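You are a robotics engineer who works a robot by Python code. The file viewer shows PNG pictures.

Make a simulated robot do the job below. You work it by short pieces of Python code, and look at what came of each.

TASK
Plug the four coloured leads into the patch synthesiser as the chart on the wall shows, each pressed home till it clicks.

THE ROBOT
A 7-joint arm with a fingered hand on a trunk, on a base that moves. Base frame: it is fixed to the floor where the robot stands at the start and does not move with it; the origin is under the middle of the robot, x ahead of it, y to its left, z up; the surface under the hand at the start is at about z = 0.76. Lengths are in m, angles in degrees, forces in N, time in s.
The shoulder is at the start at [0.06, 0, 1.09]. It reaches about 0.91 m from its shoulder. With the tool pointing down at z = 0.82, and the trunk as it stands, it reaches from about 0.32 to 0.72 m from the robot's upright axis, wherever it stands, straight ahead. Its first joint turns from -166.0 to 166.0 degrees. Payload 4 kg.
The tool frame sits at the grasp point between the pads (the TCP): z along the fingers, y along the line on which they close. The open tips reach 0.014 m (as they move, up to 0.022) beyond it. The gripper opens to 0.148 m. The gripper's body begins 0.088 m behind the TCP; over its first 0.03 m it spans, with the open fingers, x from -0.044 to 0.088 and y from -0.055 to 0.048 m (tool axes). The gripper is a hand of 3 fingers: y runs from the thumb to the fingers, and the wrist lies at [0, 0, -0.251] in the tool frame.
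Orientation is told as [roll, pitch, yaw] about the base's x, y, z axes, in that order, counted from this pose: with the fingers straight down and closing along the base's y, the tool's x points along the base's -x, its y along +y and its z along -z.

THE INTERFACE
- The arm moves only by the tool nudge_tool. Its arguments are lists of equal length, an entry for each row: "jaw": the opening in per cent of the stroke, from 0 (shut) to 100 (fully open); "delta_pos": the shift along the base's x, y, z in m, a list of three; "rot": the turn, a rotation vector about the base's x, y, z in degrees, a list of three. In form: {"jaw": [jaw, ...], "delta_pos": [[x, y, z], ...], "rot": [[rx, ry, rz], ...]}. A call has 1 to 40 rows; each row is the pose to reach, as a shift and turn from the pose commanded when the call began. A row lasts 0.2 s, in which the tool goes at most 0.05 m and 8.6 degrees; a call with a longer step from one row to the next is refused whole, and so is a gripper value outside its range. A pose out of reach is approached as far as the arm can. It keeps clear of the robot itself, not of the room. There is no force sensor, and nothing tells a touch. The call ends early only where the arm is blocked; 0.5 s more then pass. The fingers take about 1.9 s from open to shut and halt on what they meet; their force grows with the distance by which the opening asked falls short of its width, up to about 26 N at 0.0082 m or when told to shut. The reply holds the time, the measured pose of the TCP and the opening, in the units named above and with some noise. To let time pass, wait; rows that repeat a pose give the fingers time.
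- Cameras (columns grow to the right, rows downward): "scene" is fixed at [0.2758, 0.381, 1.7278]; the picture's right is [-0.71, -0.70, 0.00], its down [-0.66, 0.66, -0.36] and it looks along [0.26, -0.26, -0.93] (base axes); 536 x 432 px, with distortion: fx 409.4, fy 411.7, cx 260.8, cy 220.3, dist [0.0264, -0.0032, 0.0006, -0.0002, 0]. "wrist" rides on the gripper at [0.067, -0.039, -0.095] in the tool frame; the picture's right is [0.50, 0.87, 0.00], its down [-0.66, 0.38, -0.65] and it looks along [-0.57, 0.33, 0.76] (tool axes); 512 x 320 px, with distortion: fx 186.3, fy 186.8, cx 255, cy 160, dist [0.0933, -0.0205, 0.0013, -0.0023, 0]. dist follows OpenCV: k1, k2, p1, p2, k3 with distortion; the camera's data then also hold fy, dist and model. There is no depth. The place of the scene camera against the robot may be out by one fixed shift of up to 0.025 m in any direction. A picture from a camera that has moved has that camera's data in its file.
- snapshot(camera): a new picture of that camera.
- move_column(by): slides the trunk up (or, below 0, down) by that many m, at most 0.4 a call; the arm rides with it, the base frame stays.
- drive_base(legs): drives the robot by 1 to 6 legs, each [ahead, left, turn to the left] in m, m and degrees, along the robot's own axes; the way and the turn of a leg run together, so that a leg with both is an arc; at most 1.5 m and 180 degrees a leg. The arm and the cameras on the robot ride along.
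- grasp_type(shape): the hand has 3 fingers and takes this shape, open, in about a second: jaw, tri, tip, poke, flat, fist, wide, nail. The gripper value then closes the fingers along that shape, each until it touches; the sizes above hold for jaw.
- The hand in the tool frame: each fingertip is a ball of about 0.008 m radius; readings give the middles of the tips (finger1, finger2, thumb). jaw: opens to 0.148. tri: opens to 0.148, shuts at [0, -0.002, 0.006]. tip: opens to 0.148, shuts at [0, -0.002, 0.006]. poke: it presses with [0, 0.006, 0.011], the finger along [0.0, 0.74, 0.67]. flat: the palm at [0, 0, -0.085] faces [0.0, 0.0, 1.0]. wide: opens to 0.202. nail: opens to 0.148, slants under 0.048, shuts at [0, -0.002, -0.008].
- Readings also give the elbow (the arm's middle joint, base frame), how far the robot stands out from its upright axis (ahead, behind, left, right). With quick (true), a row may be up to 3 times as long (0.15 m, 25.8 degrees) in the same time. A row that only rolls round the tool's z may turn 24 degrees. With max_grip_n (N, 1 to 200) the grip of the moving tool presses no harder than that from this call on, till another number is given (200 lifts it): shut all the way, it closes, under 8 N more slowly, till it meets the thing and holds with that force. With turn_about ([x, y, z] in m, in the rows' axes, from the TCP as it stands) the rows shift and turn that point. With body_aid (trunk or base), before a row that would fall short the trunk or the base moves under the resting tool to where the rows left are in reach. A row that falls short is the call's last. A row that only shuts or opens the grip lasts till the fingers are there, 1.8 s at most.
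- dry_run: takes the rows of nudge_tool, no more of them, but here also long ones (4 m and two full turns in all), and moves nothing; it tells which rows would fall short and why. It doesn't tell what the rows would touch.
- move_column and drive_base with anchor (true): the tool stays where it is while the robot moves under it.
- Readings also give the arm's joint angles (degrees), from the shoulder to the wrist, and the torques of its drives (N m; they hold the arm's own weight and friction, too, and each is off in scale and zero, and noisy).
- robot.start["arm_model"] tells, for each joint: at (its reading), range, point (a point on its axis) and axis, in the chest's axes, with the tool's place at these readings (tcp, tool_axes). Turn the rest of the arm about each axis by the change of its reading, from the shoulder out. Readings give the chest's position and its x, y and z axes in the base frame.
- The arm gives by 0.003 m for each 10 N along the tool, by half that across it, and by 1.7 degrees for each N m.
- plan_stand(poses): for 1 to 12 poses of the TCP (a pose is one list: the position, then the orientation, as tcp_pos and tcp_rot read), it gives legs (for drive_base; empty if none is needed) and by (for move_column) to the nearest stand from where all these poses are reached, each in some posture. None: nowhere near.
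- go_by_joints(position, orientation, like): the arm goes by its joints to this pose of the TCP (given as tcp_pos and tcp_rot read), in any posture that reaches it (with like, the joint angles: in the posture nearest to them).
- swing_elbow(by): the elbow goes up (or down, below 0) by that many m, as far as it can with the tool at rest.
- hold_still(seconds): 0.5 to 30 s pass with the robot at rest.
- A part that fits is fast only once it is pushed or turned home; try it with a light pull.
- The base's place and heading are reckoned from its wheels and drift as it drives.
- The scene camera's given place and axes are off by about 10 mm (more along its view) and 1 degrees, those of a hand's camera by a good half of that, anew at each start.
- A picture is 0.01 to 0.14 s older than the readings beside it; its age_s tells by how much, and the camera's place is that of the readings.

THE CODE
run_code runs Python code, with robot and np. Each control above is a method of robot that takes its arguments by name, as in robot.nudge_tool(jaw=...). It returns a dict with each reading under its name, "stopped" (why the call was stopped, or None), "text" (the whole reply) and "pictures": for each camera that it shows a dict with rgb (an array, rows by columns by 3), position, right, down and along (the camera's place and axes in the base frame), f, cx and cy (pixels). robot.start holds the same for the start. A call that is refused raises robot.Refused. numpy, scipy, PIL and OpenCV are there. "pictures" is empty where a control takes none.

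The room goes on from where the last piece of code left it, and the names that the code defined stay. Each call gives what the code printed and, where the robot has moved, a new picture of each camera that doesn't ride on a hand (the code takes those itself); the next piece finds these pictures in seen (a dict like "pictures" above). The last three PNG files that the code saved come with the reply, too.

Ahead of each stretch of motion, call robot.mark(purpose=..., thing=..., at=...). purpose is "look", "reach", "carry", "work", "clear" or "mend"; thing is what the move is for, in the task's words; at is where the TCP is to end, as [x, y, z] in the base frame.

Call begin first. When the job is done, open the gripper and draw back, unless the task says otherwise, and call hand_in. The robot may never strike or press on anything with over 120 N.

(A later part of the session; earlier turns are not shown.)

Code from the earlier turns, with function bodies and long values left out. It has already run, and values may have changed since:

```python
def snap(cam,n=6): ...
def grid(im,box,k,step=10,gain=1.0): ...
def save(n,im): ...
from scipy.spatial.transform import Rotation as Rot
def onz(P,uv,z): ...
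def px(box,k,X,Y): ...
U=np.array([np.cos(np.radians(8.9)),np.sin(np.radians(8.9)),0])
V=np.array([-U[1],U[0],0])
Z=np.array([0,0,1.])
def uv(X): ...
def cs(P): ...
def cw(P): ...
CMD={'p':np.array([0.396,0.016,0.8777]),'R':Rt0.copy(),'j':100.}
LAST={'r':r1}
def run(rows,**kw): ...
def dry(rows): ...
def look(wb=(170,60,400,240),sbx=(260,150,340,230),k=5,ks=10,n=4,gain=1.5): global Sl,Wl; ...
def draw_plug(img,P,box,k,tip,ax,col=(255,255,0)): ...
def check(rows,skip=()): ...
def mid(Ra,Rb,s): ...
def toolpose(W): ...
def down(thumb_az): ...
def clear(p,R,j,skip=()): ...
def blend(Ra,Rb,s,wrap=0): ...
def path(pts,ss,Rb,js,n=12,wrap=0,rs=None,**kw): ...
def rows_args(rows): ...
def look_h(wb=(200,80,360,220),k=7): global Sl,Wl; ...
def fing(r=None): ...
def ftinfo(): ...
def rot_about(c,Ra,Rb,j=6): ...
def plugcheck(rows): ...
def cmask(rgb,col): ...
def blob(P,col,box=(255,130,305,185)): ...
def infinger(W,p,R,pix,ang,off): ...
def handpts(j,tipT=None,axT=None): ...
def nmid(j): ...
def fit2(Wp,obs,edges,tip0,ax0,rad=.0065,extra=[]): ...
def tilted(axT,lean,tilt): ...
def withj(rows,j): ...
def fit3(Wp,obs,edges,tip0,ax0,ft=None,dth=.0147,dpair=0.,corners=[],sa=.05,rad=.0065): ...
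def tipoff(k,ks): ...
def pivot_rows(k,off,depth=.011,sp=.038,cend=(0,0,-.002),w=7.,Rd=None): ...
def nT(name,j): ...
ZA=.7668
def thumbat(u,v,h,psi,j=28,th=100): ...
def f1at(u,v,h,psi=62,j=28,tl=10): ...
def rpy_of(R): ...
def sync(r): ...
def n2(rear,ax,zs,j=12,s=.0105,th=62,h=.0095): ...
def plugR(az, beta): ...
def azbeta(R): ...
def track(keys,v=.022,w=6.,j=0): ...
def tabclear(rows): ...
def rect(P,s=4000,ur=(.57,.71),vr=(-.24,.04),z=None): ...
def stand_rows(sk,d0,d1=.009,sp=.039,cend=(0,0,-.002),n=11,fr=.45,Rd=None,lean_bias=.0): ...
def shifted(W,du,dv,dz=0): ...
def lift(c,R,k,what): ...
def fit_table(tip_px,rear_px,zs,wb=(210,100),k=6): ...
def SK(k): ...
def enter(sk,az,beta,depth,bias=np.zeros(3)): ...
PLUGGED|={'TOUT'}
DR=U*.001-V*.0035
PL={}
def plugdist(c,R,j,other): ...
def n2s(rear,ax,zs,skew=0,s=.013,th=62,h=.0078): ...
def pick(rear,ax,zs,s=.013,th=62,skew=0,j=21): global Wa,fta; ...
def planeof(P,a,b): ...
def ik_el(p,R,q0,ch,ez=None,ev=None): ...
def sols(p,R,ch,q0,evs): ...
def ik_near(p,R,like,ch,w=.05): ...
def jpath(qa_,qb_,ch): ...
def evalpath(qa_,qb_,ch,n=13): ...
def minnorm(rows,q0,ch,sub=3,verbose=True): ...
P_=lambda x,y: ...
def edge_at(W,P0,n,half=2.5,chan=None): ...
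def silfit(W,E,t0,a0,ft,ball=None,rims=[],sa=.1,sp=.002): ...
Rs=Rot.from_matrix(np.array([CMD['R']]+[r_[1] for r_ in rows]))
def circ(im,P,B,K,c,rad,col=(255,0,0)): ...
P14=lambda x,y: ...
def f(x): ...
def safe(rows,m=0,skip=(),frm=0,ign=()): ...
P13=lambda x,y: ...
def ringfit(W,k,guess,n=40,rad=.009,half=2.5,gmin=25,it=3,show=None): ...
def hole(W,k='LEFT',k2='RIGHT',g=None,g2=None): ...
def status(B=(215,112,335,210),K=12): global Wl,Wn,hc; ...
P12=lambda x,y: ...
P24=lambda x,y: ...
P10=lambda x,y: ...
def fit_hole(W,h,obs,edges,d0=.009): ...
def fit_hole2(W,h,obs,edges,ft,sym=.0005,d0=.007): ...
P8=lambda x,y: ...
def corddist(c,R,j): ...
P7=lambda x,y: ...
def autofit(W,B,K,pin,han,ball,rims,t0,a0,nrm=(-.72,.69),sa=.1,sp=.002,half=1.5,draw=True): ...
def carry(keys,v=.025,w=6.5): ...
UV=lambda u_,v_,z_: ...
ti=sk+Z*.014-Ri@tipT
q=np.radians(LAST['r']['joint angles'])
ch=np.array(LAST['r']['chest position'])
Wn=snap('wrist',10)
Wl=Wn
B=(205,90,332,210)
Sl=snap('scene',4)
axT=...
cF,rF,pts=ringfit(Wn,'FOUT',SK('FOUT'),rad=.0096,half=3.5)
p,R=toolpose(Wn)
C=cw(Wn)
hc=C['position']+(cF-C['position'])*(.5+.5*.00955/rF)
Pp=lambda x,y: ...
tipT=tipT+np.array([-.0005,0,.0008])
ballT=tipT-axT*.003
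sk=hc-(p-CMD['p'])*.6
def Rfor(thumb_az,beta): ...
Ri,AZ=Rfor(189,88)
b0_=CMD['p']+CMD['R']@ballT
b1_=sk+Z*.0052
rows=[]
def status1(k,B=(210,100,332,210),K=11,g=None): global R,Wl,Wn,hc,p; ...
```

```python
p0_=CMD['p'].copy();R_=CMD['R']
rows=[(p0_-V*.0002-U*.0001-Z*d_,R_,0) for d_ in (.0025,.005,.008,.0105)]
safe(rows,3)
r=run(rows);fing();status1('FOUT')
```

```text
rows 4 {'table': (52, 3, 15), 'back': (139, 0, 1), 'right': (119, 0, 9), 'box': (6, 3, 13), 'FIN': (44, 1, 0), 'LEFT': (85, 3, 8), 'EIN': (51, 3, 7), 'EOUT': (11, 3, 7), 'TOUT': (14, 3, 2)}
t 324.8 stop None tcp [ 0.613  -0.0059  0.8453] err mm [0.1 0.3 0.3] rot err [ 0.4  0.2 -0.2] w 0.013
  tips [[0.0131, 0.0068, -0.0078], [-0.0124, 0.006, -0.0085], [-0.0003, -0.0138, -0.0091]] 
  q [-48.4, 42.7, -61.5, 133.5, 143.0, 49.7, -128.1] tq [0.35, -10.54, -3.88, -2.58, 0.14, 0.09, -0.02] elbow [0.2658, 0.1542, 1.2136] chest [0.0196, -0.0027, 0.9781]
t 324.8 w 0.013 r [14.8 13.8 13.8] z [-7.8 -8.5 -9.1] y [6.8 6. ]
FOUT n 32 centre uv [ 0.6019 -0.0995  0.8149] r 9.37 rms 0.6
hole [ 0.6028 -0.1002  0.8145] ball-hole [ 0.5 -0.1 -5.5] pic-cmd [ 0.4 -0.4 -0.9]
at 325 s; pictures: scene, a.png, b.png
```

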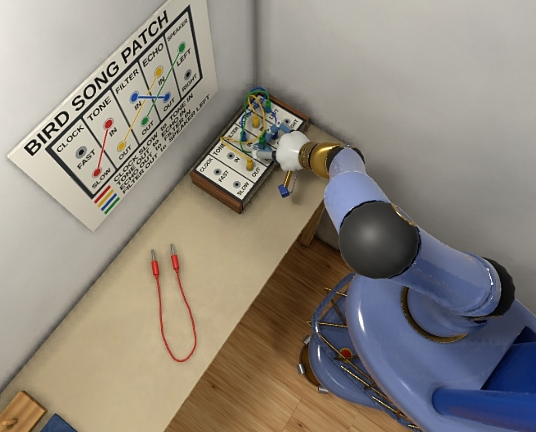

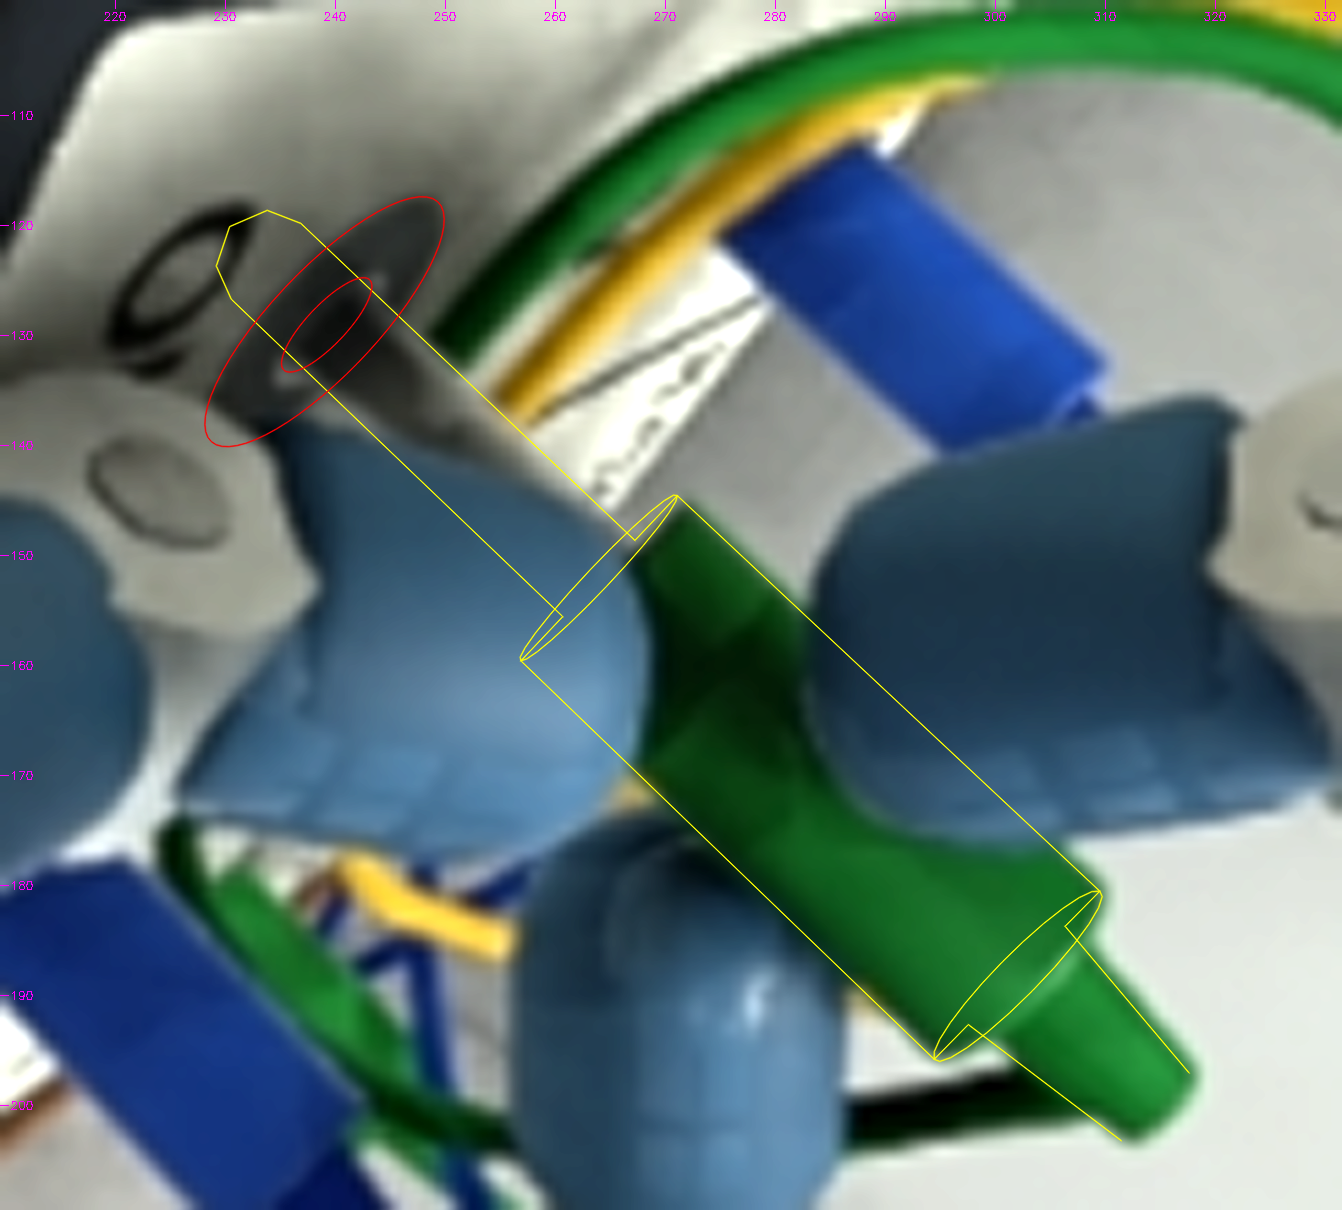

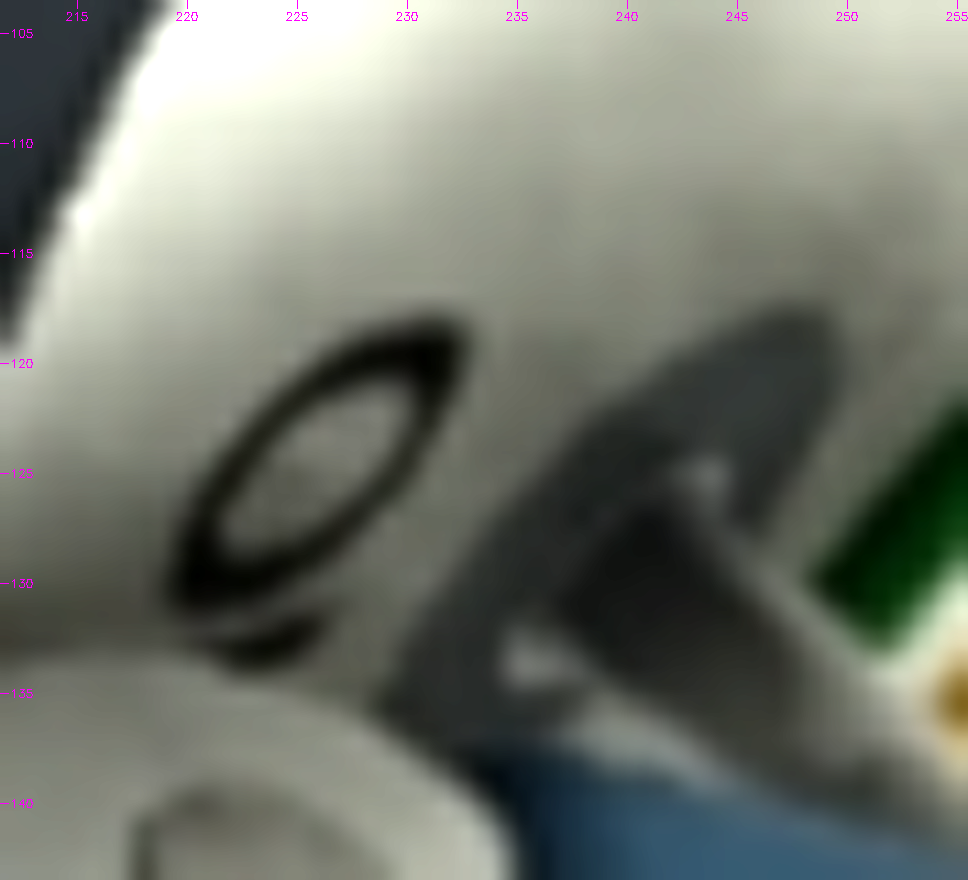

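```python
def swing_rows(h,Rd,depth=.008,hf=.039,j=15,n=10):
    """h: hole in command coordinates. hand goes upright round the standing plug"""
    R0_=CMD['R'];P=h+Z*hf;c0=R0_.T@(P-CMD['p']);c1=np.array([0,0,-.0085]);wt=np.ones(n);wt[0]=.25;wt[1]=.7;wt[-1]=.5;rows=[]
    for i,s in enumerate(np.cumsum(wt)/wt.sum()):
        R=mid(R0_,Rd,s);rows.append((P-R@(c0+(c1-c0)*min(1,s*1.05)**1.3),R,j))
    return rows
sk=hc-(p-CMD['p'])*.6;sk[2]=.8152
rows=swing_rows(sk,down(189))
pl=(sk+Z*.054,-Z);print([plugdist(*r_,pl) for r_ in rows],'now',plugdist(CMD['p'],CMD['R'],8,pl))
safe(rows,3);dry(rows)
Rs=Rot.from_matrix(np.array([CMD['R']]+[r_[1] for r_ in rows]));print(np.degrees((Rs[1:]*Rs[:-1].inv()).magnitude()).round(1))
q=np.radians(LAST['r']['joint angles']);ch=np.array(LAST['r']['chest position']);o=minnorm(rows,q,ch)
```

```text
[np.float64(1.3), np.float64(1.5), np.float64(1.7), np.float64(2.0), np.float64(2.4), np.float64(2.8), np.float64(3.4), np.float64(4.0), np.float64(4.6), np.float64(4.6)] now -3.2
rows 10 {'table': (52, 0, 15), 'back': (99, 9, 18), 'right': (115, 9, 9), 'box': (-2, 0, 13), 'FIN': (33, 9, 1), 'LEFT': (50, 9, 9), 'EIN': (21, 9, 8), 'EOUT': (4, 0, 7), 'TOUT': (10, 0, 1)}
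Traceback (most recent call last):
  File "code225", line 10, in <module>
    safe(rows,3);dry(rows)
    ~~~~^^^^^^^^
  File "code198", line 12, in safe
    assert k_ in ign or v_[0]*1000>=m,(k_,v_)
           ^^^^^^^^^^^^^^^^^^^^^^^^^^
AssertionError: ('box', (np.float64(-0.002219317047492333), 13))
at 325 s; pictures: none, as the robot has not moved
```

```python
rows=swing_rows(sk,down(189),n=11)
js=[0,0,10,12,14,15,15,15,15,15,15]
rows=[(a,b,j) for (a,b,_),j in zip(rows,js)]
print([plugdist(a,b,max(j,8),pl) for a,b,j in rows])
print([{k:round(v[0]*1000) for k,v in clear(a,b,max(j,8)).items() if v[0]<.012} for a,b,j in rows]);dry(rows)
Rs=Rot.from_matrix(np.array([CMD['R']]+[r_[1] for r_ in rows]));print(np.degrees((Rs[1:]*Rs[:-1].inv()).magnitude()).round(1))
q=np.radians(LAST['r']['joint angles']);ch=np.array(LAST['r']['chest position']);o=minnorm(rows,q,ch)
```

```text
[np.float64(-3.2), np.float64(-3.1), np.float64(-1.7), np.float64(-0.2), np.float64(1.5), np.float64(2.6), np.float64(3.0), np.float64(3.5), np.float64(4.0), np.float64(4.6), np.float64(4.6)]
[{'box': 2, 'EOUT': 7}, {'box': 4, 'EOUT': 7}, {'box': 7, 'EOUT': 6}, {'box': 10, 'EOUT': 6}, {'EOUT': 6}, {'EOUT': 6}, {'EOUT': 7}, {'EOUT': 8}, {'EOUT': 9}, {'EOUT': 11}, {'EOUT': 11}]
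every row is in reach
fingertips at the last pose, as now bent (base frame): [[0.616, 0.008, 0.853], [0.619, -0.017, 0.853], [0.597, -0.008, 0.854]]
[1.5 4.1 5.9 5.9 5.9 5.9 5.9 5.9 5.9 5.9 3. ]
   [ -49.   42.  -62.  133.  141.   48. -127.] [0.281 0.112 1.218]
   [-45.  34. -57. 122. 101.  30. -96.] [0.261 0.078 1.247]
   [-46.  44. -66. 106.  65.  48. -58.] [0.293 0.104 1.211]
   [-39.  54. -66.  86.  52.  71. -43.] [0.338 0.094 1.166]
   [-37.  55. -66.  83.  51.  75. -41.] [0.345 0.089 1.159]
at 325 s; pictures: scene
```

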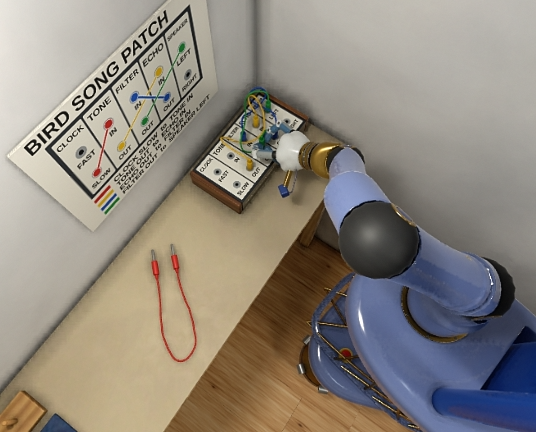

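```python
robot.mark(purpose='reach',thing='green plug standing in FILTER OUT: grip it from above',at=[float(x) for x in rows[-1][0]])
r=run(rows);fing()
def status2(k,depth,B=(240,110,325,225)):
    global Wl,p,R
    Wl=snap('wrist',6);p,R=toolpose(Wl)
    im=grid(Wl['rgb'],B,9,gain=1.6);raw=im.copy();draw_plug(im,cw(Wl),B[:2],9,hc-Z*depth,-Z);circ(im,cw(Wl),B,9,hc,.0095);save('a.png',np.hstack([raw,im]));save('b.png',grid(Wl['rgb'],(0,0,512,320),2,step=40,gain=1.2))
    print('pic-cmd',(uv(p-CMD['p'])*1000).round(1),'tcp-hole',(uv(p-hc)*1000).round(1))
status2('FOUT',.008)
```

```text
t 327.4 stop None tcp [ 0.6109 -0.0064  0.8447] err mm [ 0.2 -0.9 -1. ] rot err [ 0.2  0.  -0.4] w 0.0221
  tips [[0.0168, 0.009, -0.0077], [-0.0161, 0.009, -0.0083], [-0.0004, -0.0187, -0.0078]] 
  q [-34.9, 52.2, -60.6, 82.7, 46.4, 72.3, -39.0] tq [0.33, -16.43, -5.61, -4.13, 0.09, -0.08, -0.11] elbow [0.3248, 0.1322, 1.1721] chest [0.0197, -0.0028, 0.9781]
t 327.4 w 0.0221 r [19.1 18.4 18.7] z [-7.7 -8.3 -7.8] y [9. 9.]
pic-cmd [-0.2  0.  -0.6] tcp-hole [-0.5  0.3 30.5]
at 327 s; pictures: scene, a.png, b.png
```

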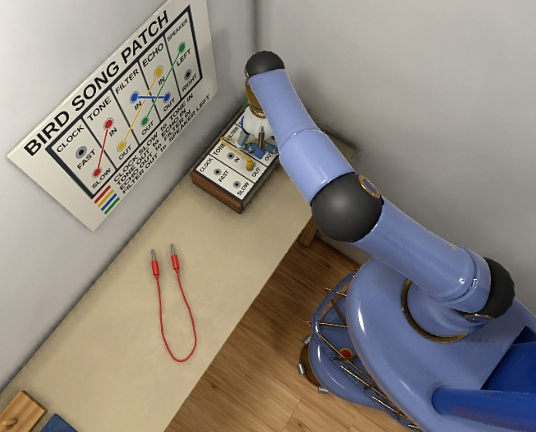

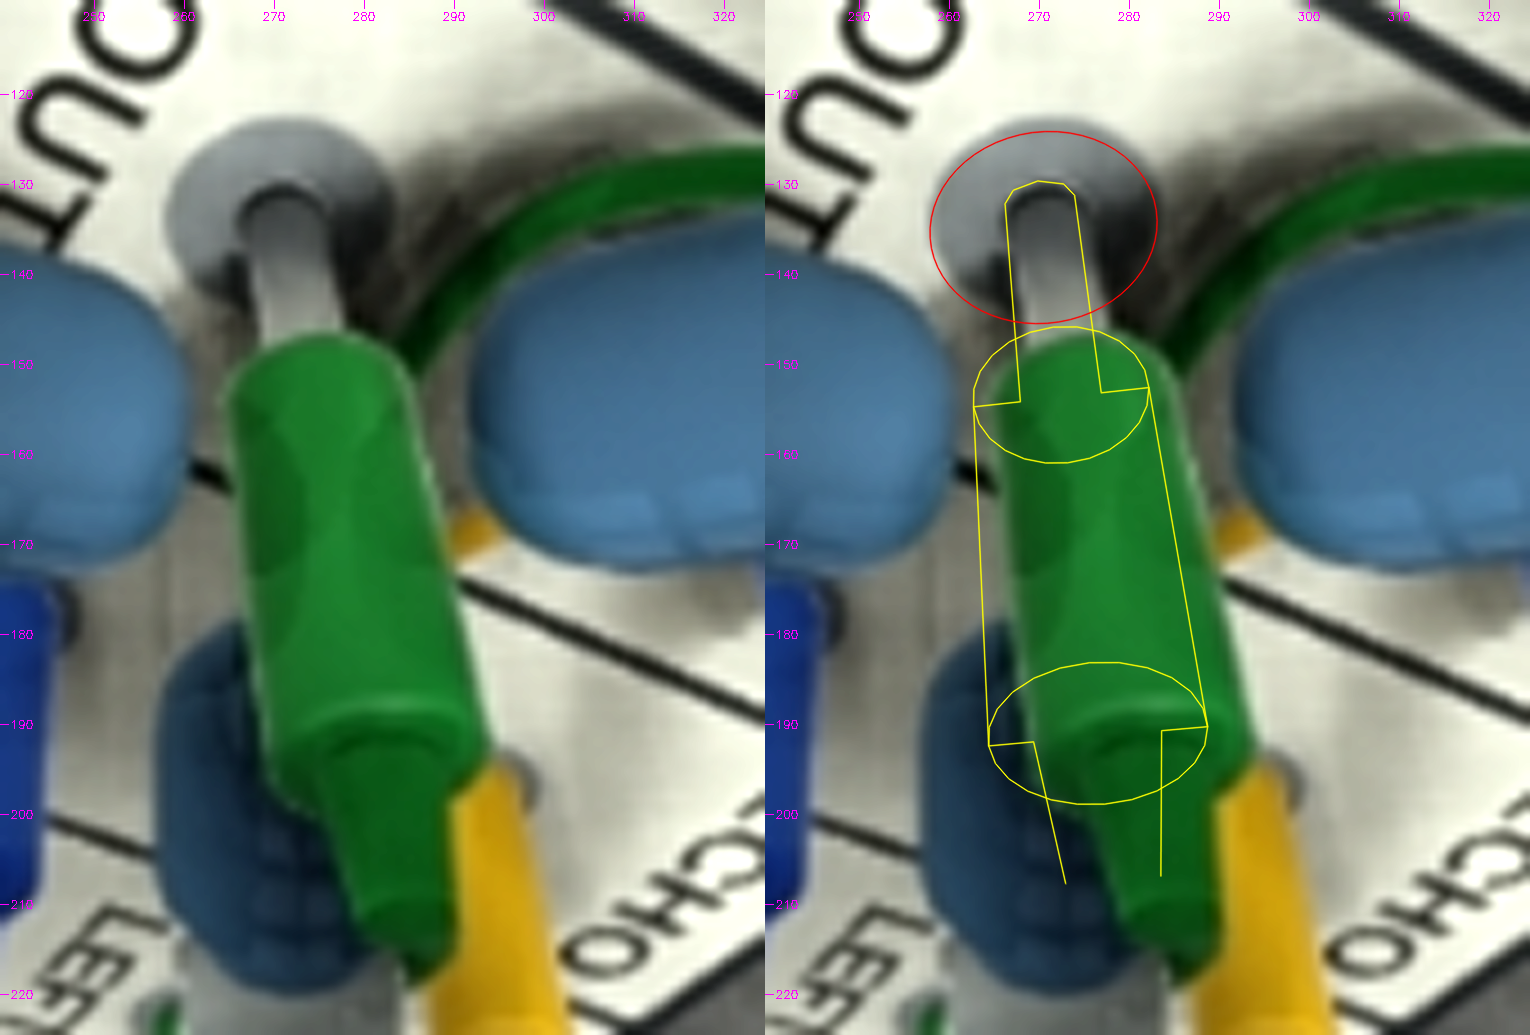

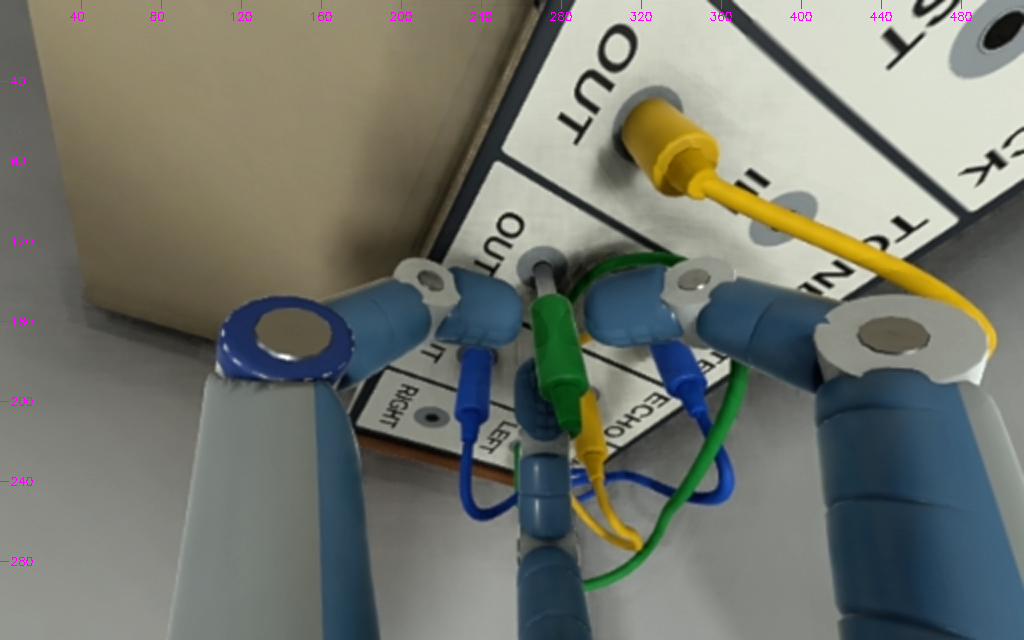

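```python
def press(k,what,lean=np.zeros(3),travel=.022,over=.0105):
    R_=CMD['R'];c0=CMD['p'].copy();zh=c0[2]-.0008-travel
    robot.mark(purpose='work',thing=what,at=[float(c0[0]),float(c0[1]),float(zh)])
    r=run([(c0+lean,R_,0)],max_grip_n=20);fing()
    ft=np.array(r['fingertips']);rr_=np.hypot(ft[:,0],ft[:,1])
    assert rr_.min()>.0105 and rr_.max()<.0165 and ft[:2,1].min()>.003
    zs=c0[2]-np.array([.1,.25,.45,.65,.82,.94,1])*(c0[2]-zh+over)
    r=run([(np.r_[c0[:2],z_],R_,0) for z_ in zs]);fing();print('expected home',round(zh,4))
press('FOUT','green plug: press home in FILTER OUT',lean=U*.0008+V*.0005)
status2('FOUT',.030)
```

```text
t 328.5 stop None tcp [ 0.6119 -0.0051  0.8443] err mm [ 0.4 -0.2 -1.4] rot err [ 0.3  0.  -0.4] w 0.0093
  tips [[0.0114, 0.0063, -0.0086], [-0.0098, 0.0065, -0.0074], [0.0005, -0.0125, -0.0096]] 
  q [-34.8, 52.3, -60.5, 82.5, 46.5, 72.2, -38.9] tq [0.17, -16.1, -5.84, -4.7, 0.08, -0.13, -0.08] elbow [0.3248, 0.1322, 1.1721] chest [0.0198, -0.0028, 0.978]
t 328.5 w 0.0093 r [13.  11.8 12.5] z [-8.6 -7.4 -9.6] y [6.3 6.5]
t 330.1 stop None tcp [ 0.6104 -0.0058  0.8221] err mm [-0.3 -0.3  9.7] rot err [-0.2 -0.2 -0.3] w 0.01
  tips [[0.011, 0.0074, -0.0096], [-0.0101, 0.0061, -0.0089], [0.0005, -0.0125, -0.0096]] 
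  q [-34.9, 54.3, -59.9, 84.0, 48.5, 69.7, -40.3] tq [0.23, -6.01, -0.38, 1.06, -0.03, -0.31, -0.11] elbow [0.3289, 0.1333, 1.1615] chest [0.0188, -0.002, 0.9794]
t 330.1 w 0.01 r [13.3 11.8 12.5] z [-9.6 -8.9 -9.6] y [7.4 6.1]
expected home 0.8229
pic-cmd [ 1.  -1.2  8. ] tcp-hole [ 0.7 -1.   5.9]
at 330 s; pictures: scene, a.png, b.png
```

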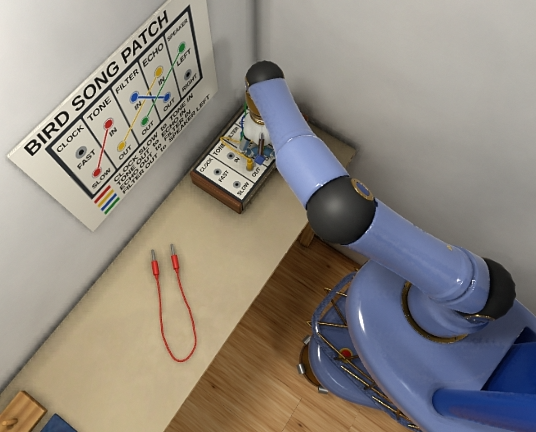

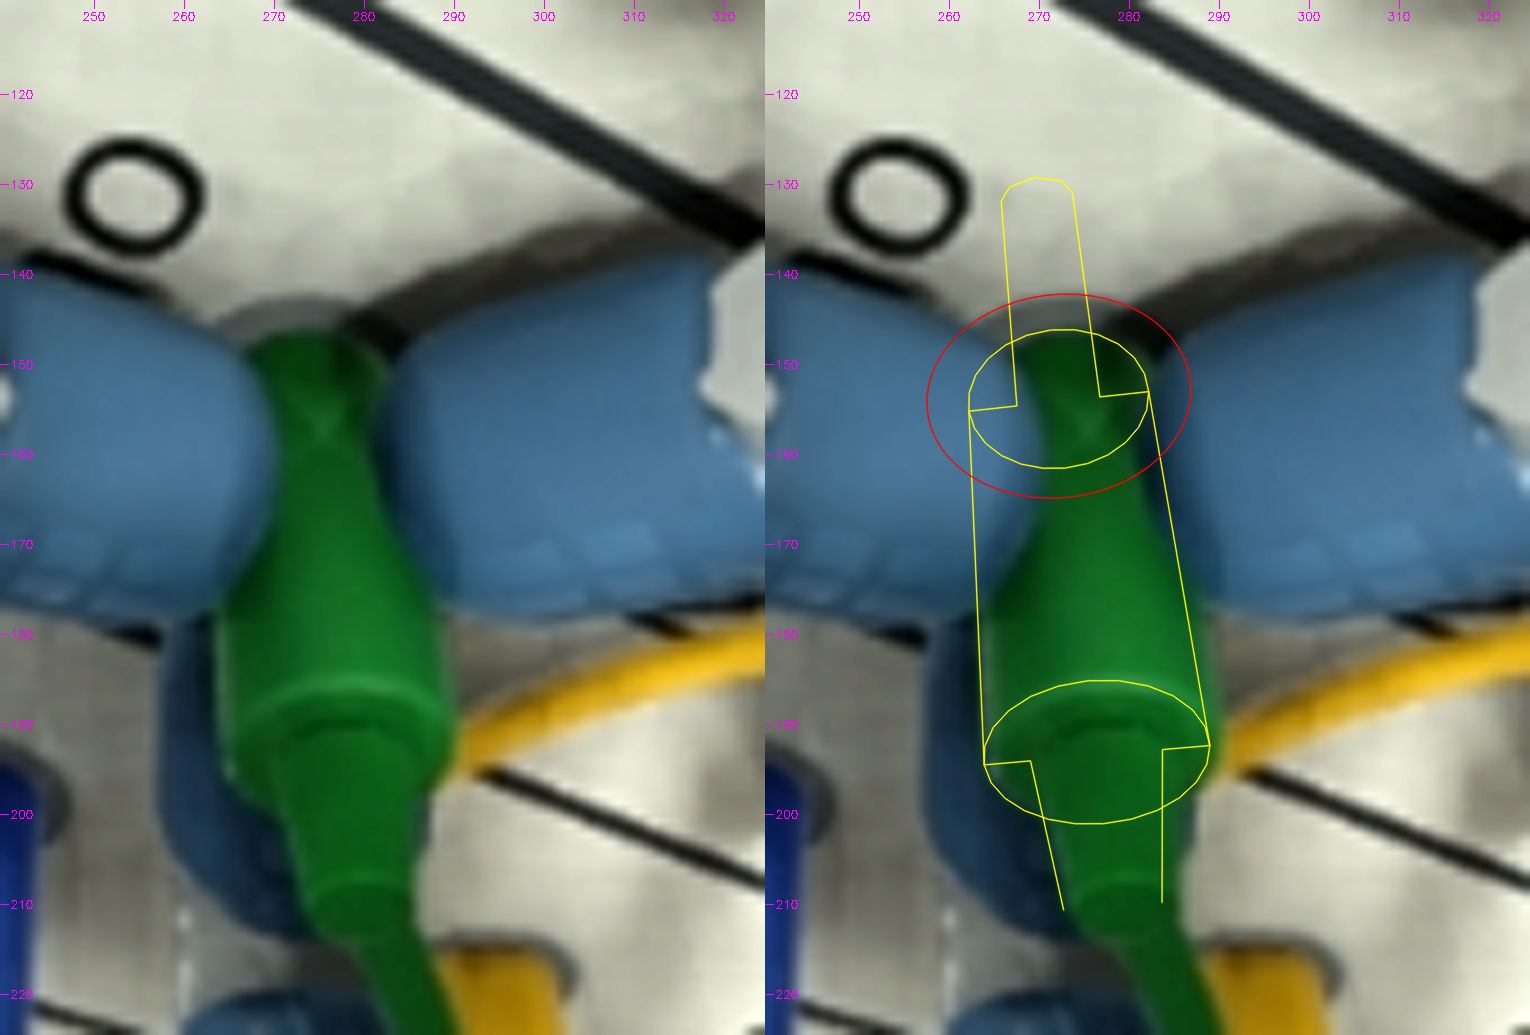

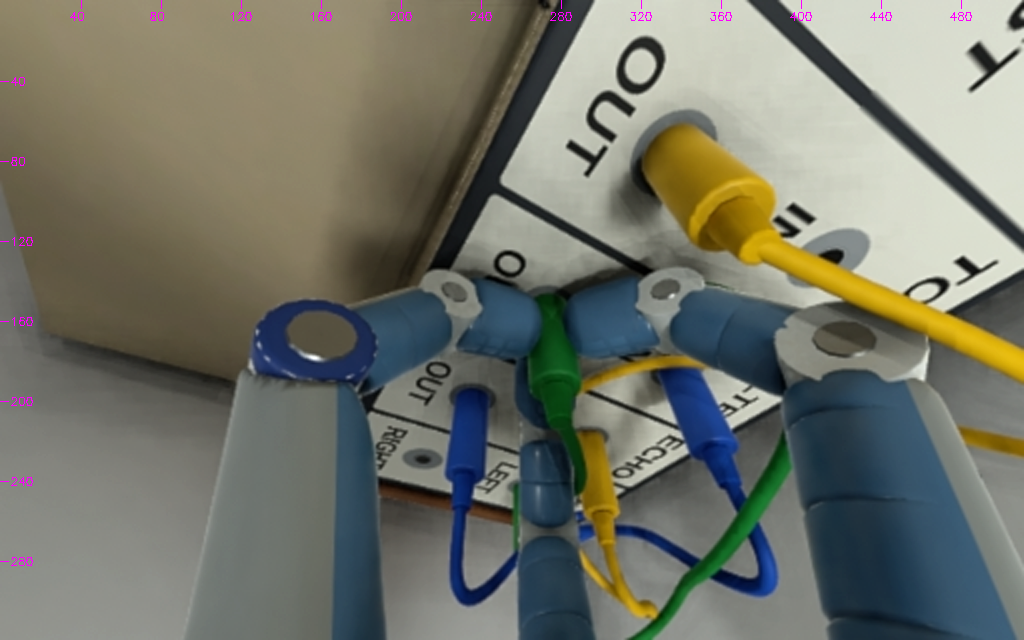

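```python
def pull_release(k,what,away=np.zeros(3),pull=.0052):
    R_=CMD['R'];c0=CMD['p'].copy();zh=LAST['r']['tcp_pos'][2];tq0=LAST['r']['joint torques'][1]
    robot.mark(purpose='work',thing=what+': light pull to try it',at=[float(c0[0]),float(c0[1]),float(zh+.002)])
    r=run([(np.r_[c0[:2],z_],R_,0) for z_ in (zh-.005,zh+.002,zh+pull)]);fing()
    W=snap('wrist',3);B=(240,110,325,225);im=grid(W['rgb'],B,7,gain=1.6);save('c.png',im)
    rise=r['tcp_pos'][2]-zh;print('rose mm',round(rise*1000,1))
    if rise>pull-.002: print('NOT SURE');return False
    PLUGGED.add(k);c0[2]=zh+.0025
    rows=[(c0,R_,9),(c0+Z*.002,R_,15),(c0+Z*.011,R_,16),(c0+Z*.026,R_,17),(c0+Z*.043+away*.15,R_,19),(c0+Z*.058+away*.55,R_,21),(c0+Z*.066+away,R_,21)]
    check(rows,skip=(k,))
    robot.mark(purpose='clear',thing=what,at=[float(x) for x in rows[-1][0]])
    r=run(rows,max_grip_n=5);return True
pull_release('FOUT','green plug in FILTER OUT',away=-U*.012+V*.008)
Wl=snap('wrist',4);Sl=snap('scene',8)
save('a.png',grid(Wl['rgb'],(0,0,512,320),2,step=40,gain=1.2));save('b.png',grid(Sl['rgb'],(130,220,220,380),6,step=10))
```

```text
t 331.0 stop None tcp [ 0.6111 -0.0054  0.8238] err mm [ 0.4  0.1 -3.5] rot err [ 0.1  0.2 -0.2] w 0.0073
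  tips [[0.0107, 0.0055, -0.0087], [-0.01, 0.0047, -0.0074], [-0.0005, -0.0115, -0.0077]] 
  q [-34.9, 53.9, -59.9, 83.8, 47.8, 70.3, -39.8] tq [0.21, -19.69, -7.7, -6.29, 0.19, -0.32, -0.03] elbow [0.3269, 0.1346, 1.1621] chest [0.0205, -0.0026, 0.978]
t 331.0 w 0.0073 r [12.  11.  11.5] z [-8.7 -7.4 -7.7] y [5.5 4.7]
rose mm 1.7
rows 7 {'table': (63, 0, 0), 'back': (99, 0, 18), 'right': (115, 3, 9), 'box': (9, 0, 0), 'FIN': (32, 0, 1), 'LEFT': (43, 1, 9), 'EIN': (12, 0, 9), 'EOUT': (11, 2, 7), 'TOUT': (14, 1, 2)}
t 332.8 stop None tcp [ 0.599  -0.0001  0.8908] err mm [ 1.4 -0.7  0.2] rot err [-0.   0.2 -0.2] w 0.0302
  tips [[0.0202, 0.012, -0.008], [-0.0203, 0.0117, -0.0081], [-0.0002, -0.0225, -0.0081]] 
  q [-37.9, 47.9, -64.0, 82.7, 43.1, 76.3, -37.3] tq [0.52, -14.69, -5.43, -4.64, -0.07, 0.09, -0.07] elbow [0.3064, 0.1319, 1.1917] chest [0.0202, -0.0026, 0.9779]
at 333 s; pictures: scene, c.png, a.png, b.png
```

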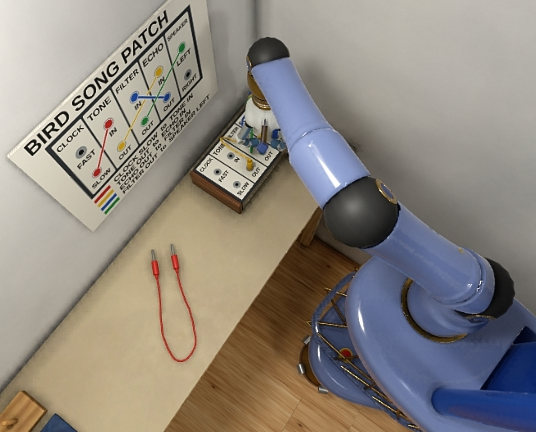

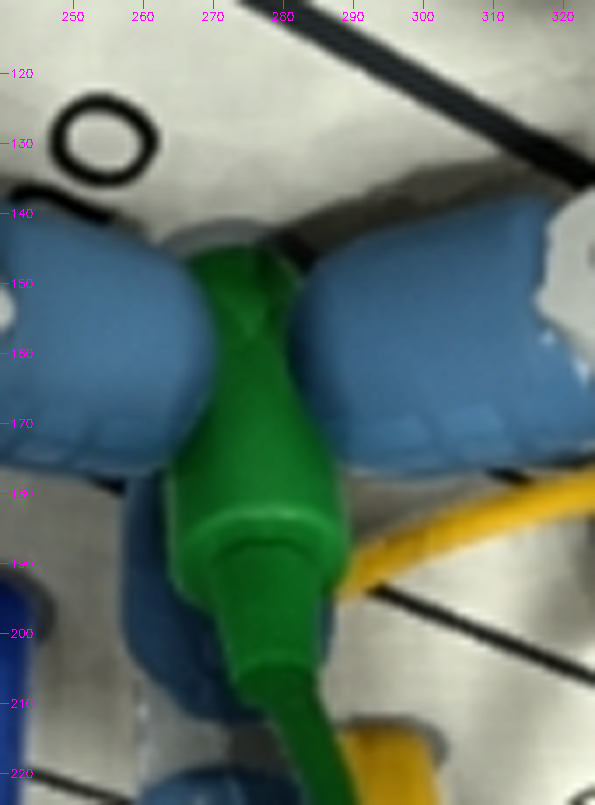

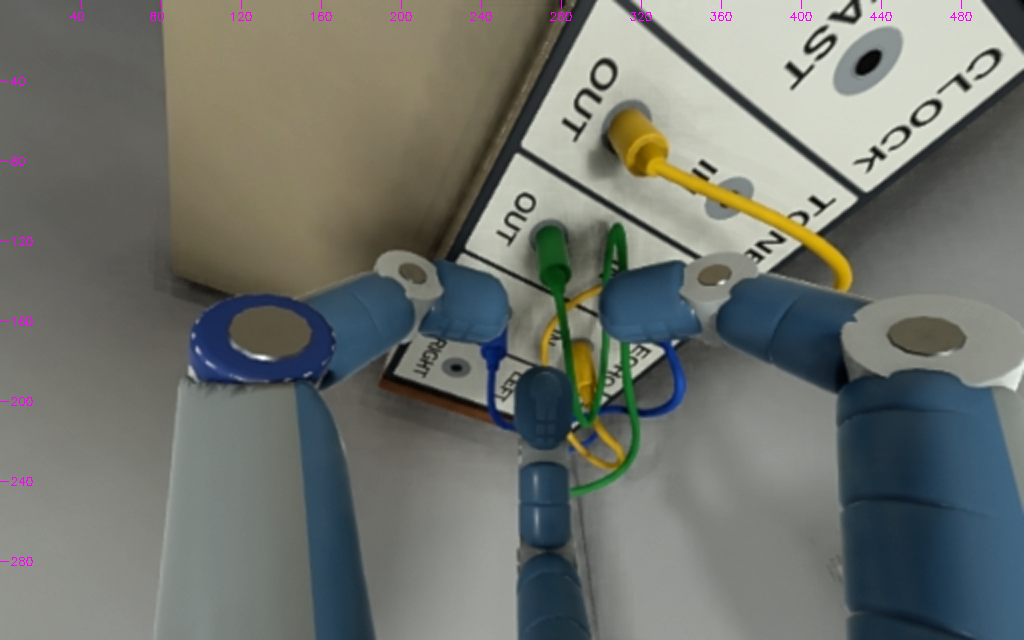

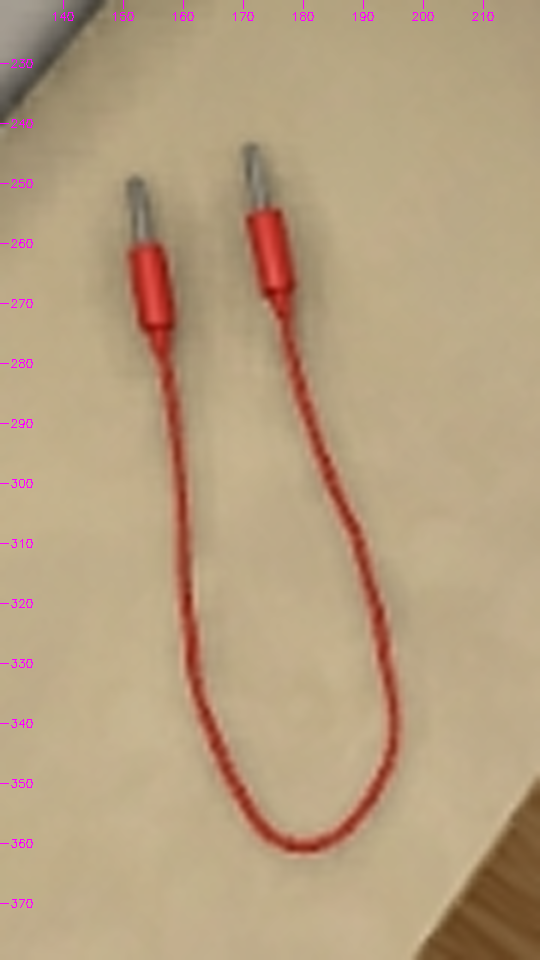

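```python
Wyel=Wl
Sc_=cs(Sl);P6=lambda x,y:px((130,220),6,x,y)
for nm_,(tp,fr,re) in {'r1':((135,178),(146,244),(157,328)),'r2':((252,145),(264,210),(278,293))}.items():
    X=[onz(Sc_,P6(*a),z_)[0]+DR for a,z_ in ((tp,ZA),(fr,ZA),(re,ZA))];a=(X[0]-X[2])/np.linalg.norm(X[0]-X[2]);PL[nm_]=(X[1]-a*.032,a)
    print(nm_,uv(np.array(X)).round(4).tolist(),np.degrees(np.arctan2(a[1],a[0])).round(1))
print('loop',uv(onz(Sc_,np.array([P6(395,740),P6(305,848),P6(195,680)]),.7625)).round(3))
for me,ot in (('r2','r1'),('r1','r2')):
    print(me,[(s_,plugdist(*n2s(*PL[me],.7604,s_,s=.0125),j_,PL[ot])) for s_ in (-25,-15,0,10,15,20,25) for j_ in (19,)])
print(LAST['r']['text'])
q=np.radians(LAST['r']['joint angles']);ch=np.array(LAST['r']['chest position'])
cG,RG=n2s(*PL['r2'],.7604,18,s=.0125);preG=cG+Z*.035
for wr in (0,1,-1):
    try:
        rows=path([UV(.575,.02,.915),UV(.58,.16,.885),preG+Z*.012,preG],[.3,.62,.9,1],RG,[21,21,20,20],n=24,wrap=wr,v=.035,w=8)
        tw=sum(Rot.from_matrix(b[1]@a[1].T).as_rotvec()[2] for a,b in zip(rows[:-1],rows[1:]));print('wrap',wr,len(rows),np.degrees(tw).round())
        if len(rows)<=40: dry(rows);o=minnorm(rows,q,ch,sub=2)
    except Exception as e: print(e)
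```

```text
r1 [[0.6802, 0.2444, 0.7668], [0.6593, 0.2624, 0.7668], [0.6341, 0.2855, 0.7668]] -32.8
r2 [[0.6512, 0.2073, 0.7668], [0.6303, 0.2252, 0.7668], [0.6047, 0.2479, 0.7668]] -32.3
loop [[0.464 0.356 0.762]
 [0.467 0.404 0.762]
 [0.538 0.382 0.762]]
r2 [(-25, np.float64(-8.1)), (-15, np.float64(-7.7)), (0, np.float64(-5.0)), (10, np.float64(-0.2)), (15, np.float64(3.0)), (20, np.float64(5.7)), (25, np.float64(8.6))]
r1 [(-25, np.float64(10.6)), (-15, np.float64(4.2)), (0, np.float64(-3.2)), (10, np.float64(-7.0)), (15, np.float64(-7.7)), (20, np.float64(-8.0)), (25, np.float64(-8.1))]
time_s: 332.8
tcp_pos: [0.599, -0.0001, 0.8908]
tcp_rot: [-0.2, 0.0, -81.2]
width: 0.0302
shape: nail
fingertips: [[0.0202, 0.012, -0.008], [-0.0203, 0.0117, -0.0081], [-0.0002, -0.0225, -0.0081]]
joint angles: [-37.9, 47.9, -64.0, 82.7, 43.1, 76.3, -37.3]
joint torques: [0.52, -14.69, -5.43, -4.64, -0.07, 0.09, -0.07]
elbow: [0.3064, 0.1319, 1.1917]
joints allow a turn about the tool's z of: [220.0, -150.0]
trunk travel left (down, up): [-0.414, 0.176]
robot x, y, heading: [0.0216, -0.003, 0.3]
stands out: [0.633, 0.301, 0.335, 0.267]
chest position: [0.0202, -0.0026, 0.9779]
chest axes: [[1.0, -0.0003, -0.0003], [0.0003, 1.0, -0.0001], [0.0003, 0.0001, 1.0]]
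wrap 0 22 148.0
every row is in reach
fingertips at the last pose, as now bent (base frame): [[0.563, 0.31, 0.801], [0.573, 0.35, 0.801], [0.598, 0.323, 0.817]]
   [-40.  47. -64.  84.  42.  75. -40.] [0.315 0.087 1.198]
   [-49.  40. -63.  91.  37.  68. -54.] [0.273 0.107 1.227]
   [-58.  35. -61.  95.  32.  61. -67.] [0.237 0.121 1.245]
   [-66.  34. -57.  96.  26.  55. -77.] [0.215 0.138 1.248]
   [-70.  36. -52.  95.  22.  50. -88.] [0.207 0.159 1.239]
   [ -69.   42.  -45.   90.   18.   45. -101.] [0.223 0.184 1.211]
   [ -67.   49.  -40.   84.   13.   40. -115.] [0.242 0.202 1.18 ]
   [ -67.   49.  -38.   87.    7.   35. -126.] [0.241 0.206 1.177]
   [ -67.   49.  -38.   87.    7.   35. -126.] [0.241 0.206 1.177]
wrap 1 28 -192.0
would fall short: row 25, 26, 27, 28 (row 25: joint 7 at its end (1 is at the shoulder); short by 0.002 m and 3.0 degrees; another posture of the arm reaches the last pose; with body_aid the robot looks for a place from which the rows are in reach)
fingertips at the last pose, as now bent (base frame): [[0.563, 0.31, 0.801], [0.573, 0.35, 0.801], [0.598, 0.323, 0.817]]
   [-40.  47. -65.  84.  43.  76. -34.] [0.317 0.088 1.195]
   [-50.  47. -72.  89.  46.  74. -11.] [0.292 0.126 1.2  ]
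   [-60.  49. -80.  93.  50.  74.  13.] [0.267 0.164 1.195]
   [-69.  53. -86.  96.  55.  73.  39.] [0.244 0.202 1.179]
   [-77.  59. -90.  96.  60.  73.  66.] [0.222 0.238 1.152]
   [-82.  65. -92.  96.  65.  73.  94.] [0.203 0.266 1.12 ]
   [-84.  72. -93.  93.  70.  73. 122.] [0.195 0.284 1.086]
   [-83.  79. -92.  86.  74.  71. 151.] [0.203 0.293 1.046]
   [ -83.   93. -102.   87.   90.   77.  172.] [0.205 0.299 0.97 ]
   [-88.  80. -87.  99.  90.  57. 172.] [0.18  0.303 1.034]
   [-88.  80. -87.  99.  90.  57. 172.] [0.18  0.303 1.034]
wrap -1 67 493.0
at 333 s; pictures: scene
```

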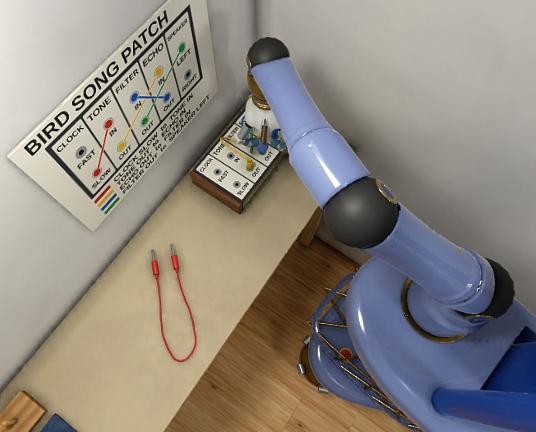

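```python
SKW=-17
cG,RG=n2s(*PL['r1'],.7604,SKW,s=.0125);preG=cG+Z*.035
print({k:(round(v[0]*1000),v[1]) for k,v in clear(cG,RG,20).items() if v[0]<.1},plugdist(cG,RG,20,PL['r2']))
rows=path([UV(.585,.02,.915),UV(.61,.17,.885),preG+Z*.012-V*.004,preG],[.3,.62,.9,1],RG,[21,21,20,20],n=24,wrap=0,v=.035,w=8)
safe(rows,10);dry(rows);o=minnorm(rows,q,ch,sub=2)
sk=SK('TIN');tS,aS=tipT.copy(),axT.copy()
for ta in (95,100,105,110,120,130,140):
    Ri,a_=Rfor(ta,80)
    print(ta,'entry',{k:(round(v[0]*1000),v[1]) for k,v in clear(sk-Z*.005-Ri@tipT,Ri,8).items() if v[0]<.03},'home',{k:(round(v[0]*1000),v[1]) for k,v in clear(sk+Z*.008,down(ta),8).items() if v[0]<.03})
```

```text
{'table': (-2, 0), 'back': (67, 9)} 5.1
rows 18 {'table': (33, 17, 0), 'back': (54, 14, 9), 'right': (132, 0, 9), 'box': (78, 0, 0), 'FIN': (57, 0, 6), 'LEFT': (93, 0, 7), 'EIN': (60, 0, 7), 'FOUT': (28, 0, 6), 'EOUT': (45, 0, 7), 'TOUT': (32, 0, 0)}
every row is in reach
fingertips at the last pose, as now bent (base frame): [[0.576, 0.36, 0.801], [0.608, 0.387, 0.801], [0.612, 0.35, 0.817]]
   [-40.  47. -64.  84.  42.  75. -39.] [0.315 0.089 1.198]
   [-52.  42. -65.  88.  35.  70. -49.] [0.273 0.121 1.219]
   [-61.  42. -62.  86.  30.  67. -58.] [0.251 0.152 1.217]
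   [-65.  48. -57.  78.  25.  67. -65.] [0.25  0.186 1.19 ]
   [-64.  58. -51.  62.  22.  70. -74.] [0.272 0.214 1.137]
   [-61.  69. -47.  45.  18.  75. -86.] [0.3   0.223 1.074]
   [-61.  71. -46.  44.  15.  74. -93.] [0.299 0.227 1.067]
95 entry {'back': (-9, 21), 'box': (8, 13), 'TOUT': (16, 7)} home {'back': (-3, 21), 'box': (7, 0), 'FIN': (28, 1), 'FOUT': (10, 9), 'TOUT': (14, 9)}
100 entry {'back': (-1, 21), 'box': (8, 13), 'TOUT': (17, 7)} home {'back': (0, 21), 'box': (7, 0), 'FIN': (28, 7), 'FOUT': (7, 9), 'TOUT': (18, 8)}
105 entry {'back': (7, 21), 'box': (8, 13), 'TOUT': (18, 8)} home {'back': (4, 21), 'box': (7, 0), 'FIN': (25, 7), 'FOUT': (5, 9), 'TOUT': (22, 8)}
110 entry {'back': (16, 21), 'box': (8, 13), 'FIN': (29, 6), 'TOUT': (19, 8)} home {'back': (9, 21), 'box': (7, 0), 'FIN': (22, 7), 'FOUT': (4, 9), 'TOUT': (26, 8)}
120 entry {'box': (8, 13), 'FIN': (27, 6), 'TOUT': (22, 8)} home {'back': (19, 21), 'box': (7, 0), 'FIN': (16, 7), 'FOUT': (7, 9)}
130 entry {'box': (8, 13), 'FIN': (24, 7), 'TOUT': (27, 8)} home {'back': (18, 3), 'box': (7, 0), 'FIN': (8, 8), 'FOUT': (15, 9)}
140 entry {'box': (8, 13), 'FIN': (19, 7), 'TOUT': (27, 14)} home {'back': (20, 3), 'box': (7, 0), 'FIN': (0, 8), 'FOUT': (24, 9), 'TOUT': (27, 14)}
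at 333 s; pictures: scene
```

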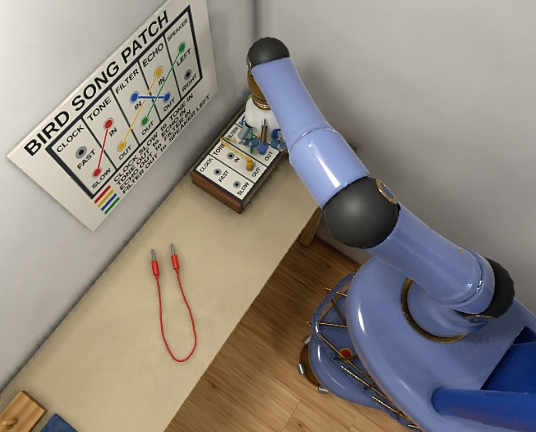

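```python
robot.mark(purpose='reach',thing='red lead, first plug',at=[float(x) for x in cG])
r=run(rows)
look(wb=(210,60,370,200),sbx=(190,80,310,215),k=7,ks=8,n=6,gain=1.2)
save('c.png',grid(Wyel['rgb'],(280,50,450,160),6,gain=1.1))
```

```text
t 336.8 stop None tcp [0.602  0.3628 0.799 ] err mm [ 0.6 -0.6 -1.5] rot err [-0.1  0.   0. ] w 0.0309
  tips [[0.0199, 0.0122, -0.0085], [-0.0203, 0.0117, -0.0081], [-0.0002, -0.0234, -0.0077]] 
  q [-60.9, 70.6, -45.5, 44.0, 14.7, 74.3, -92.7] tq [0.09, -20.48, -4.63, -4.74, -0.5, 0.0, -0.05] elbow [0.2625, 0.27, 1.066] chest [0.0201, -0.0024, 0.9777]
at 337 s; pictures: scene, a.png, b.png, c.png
```

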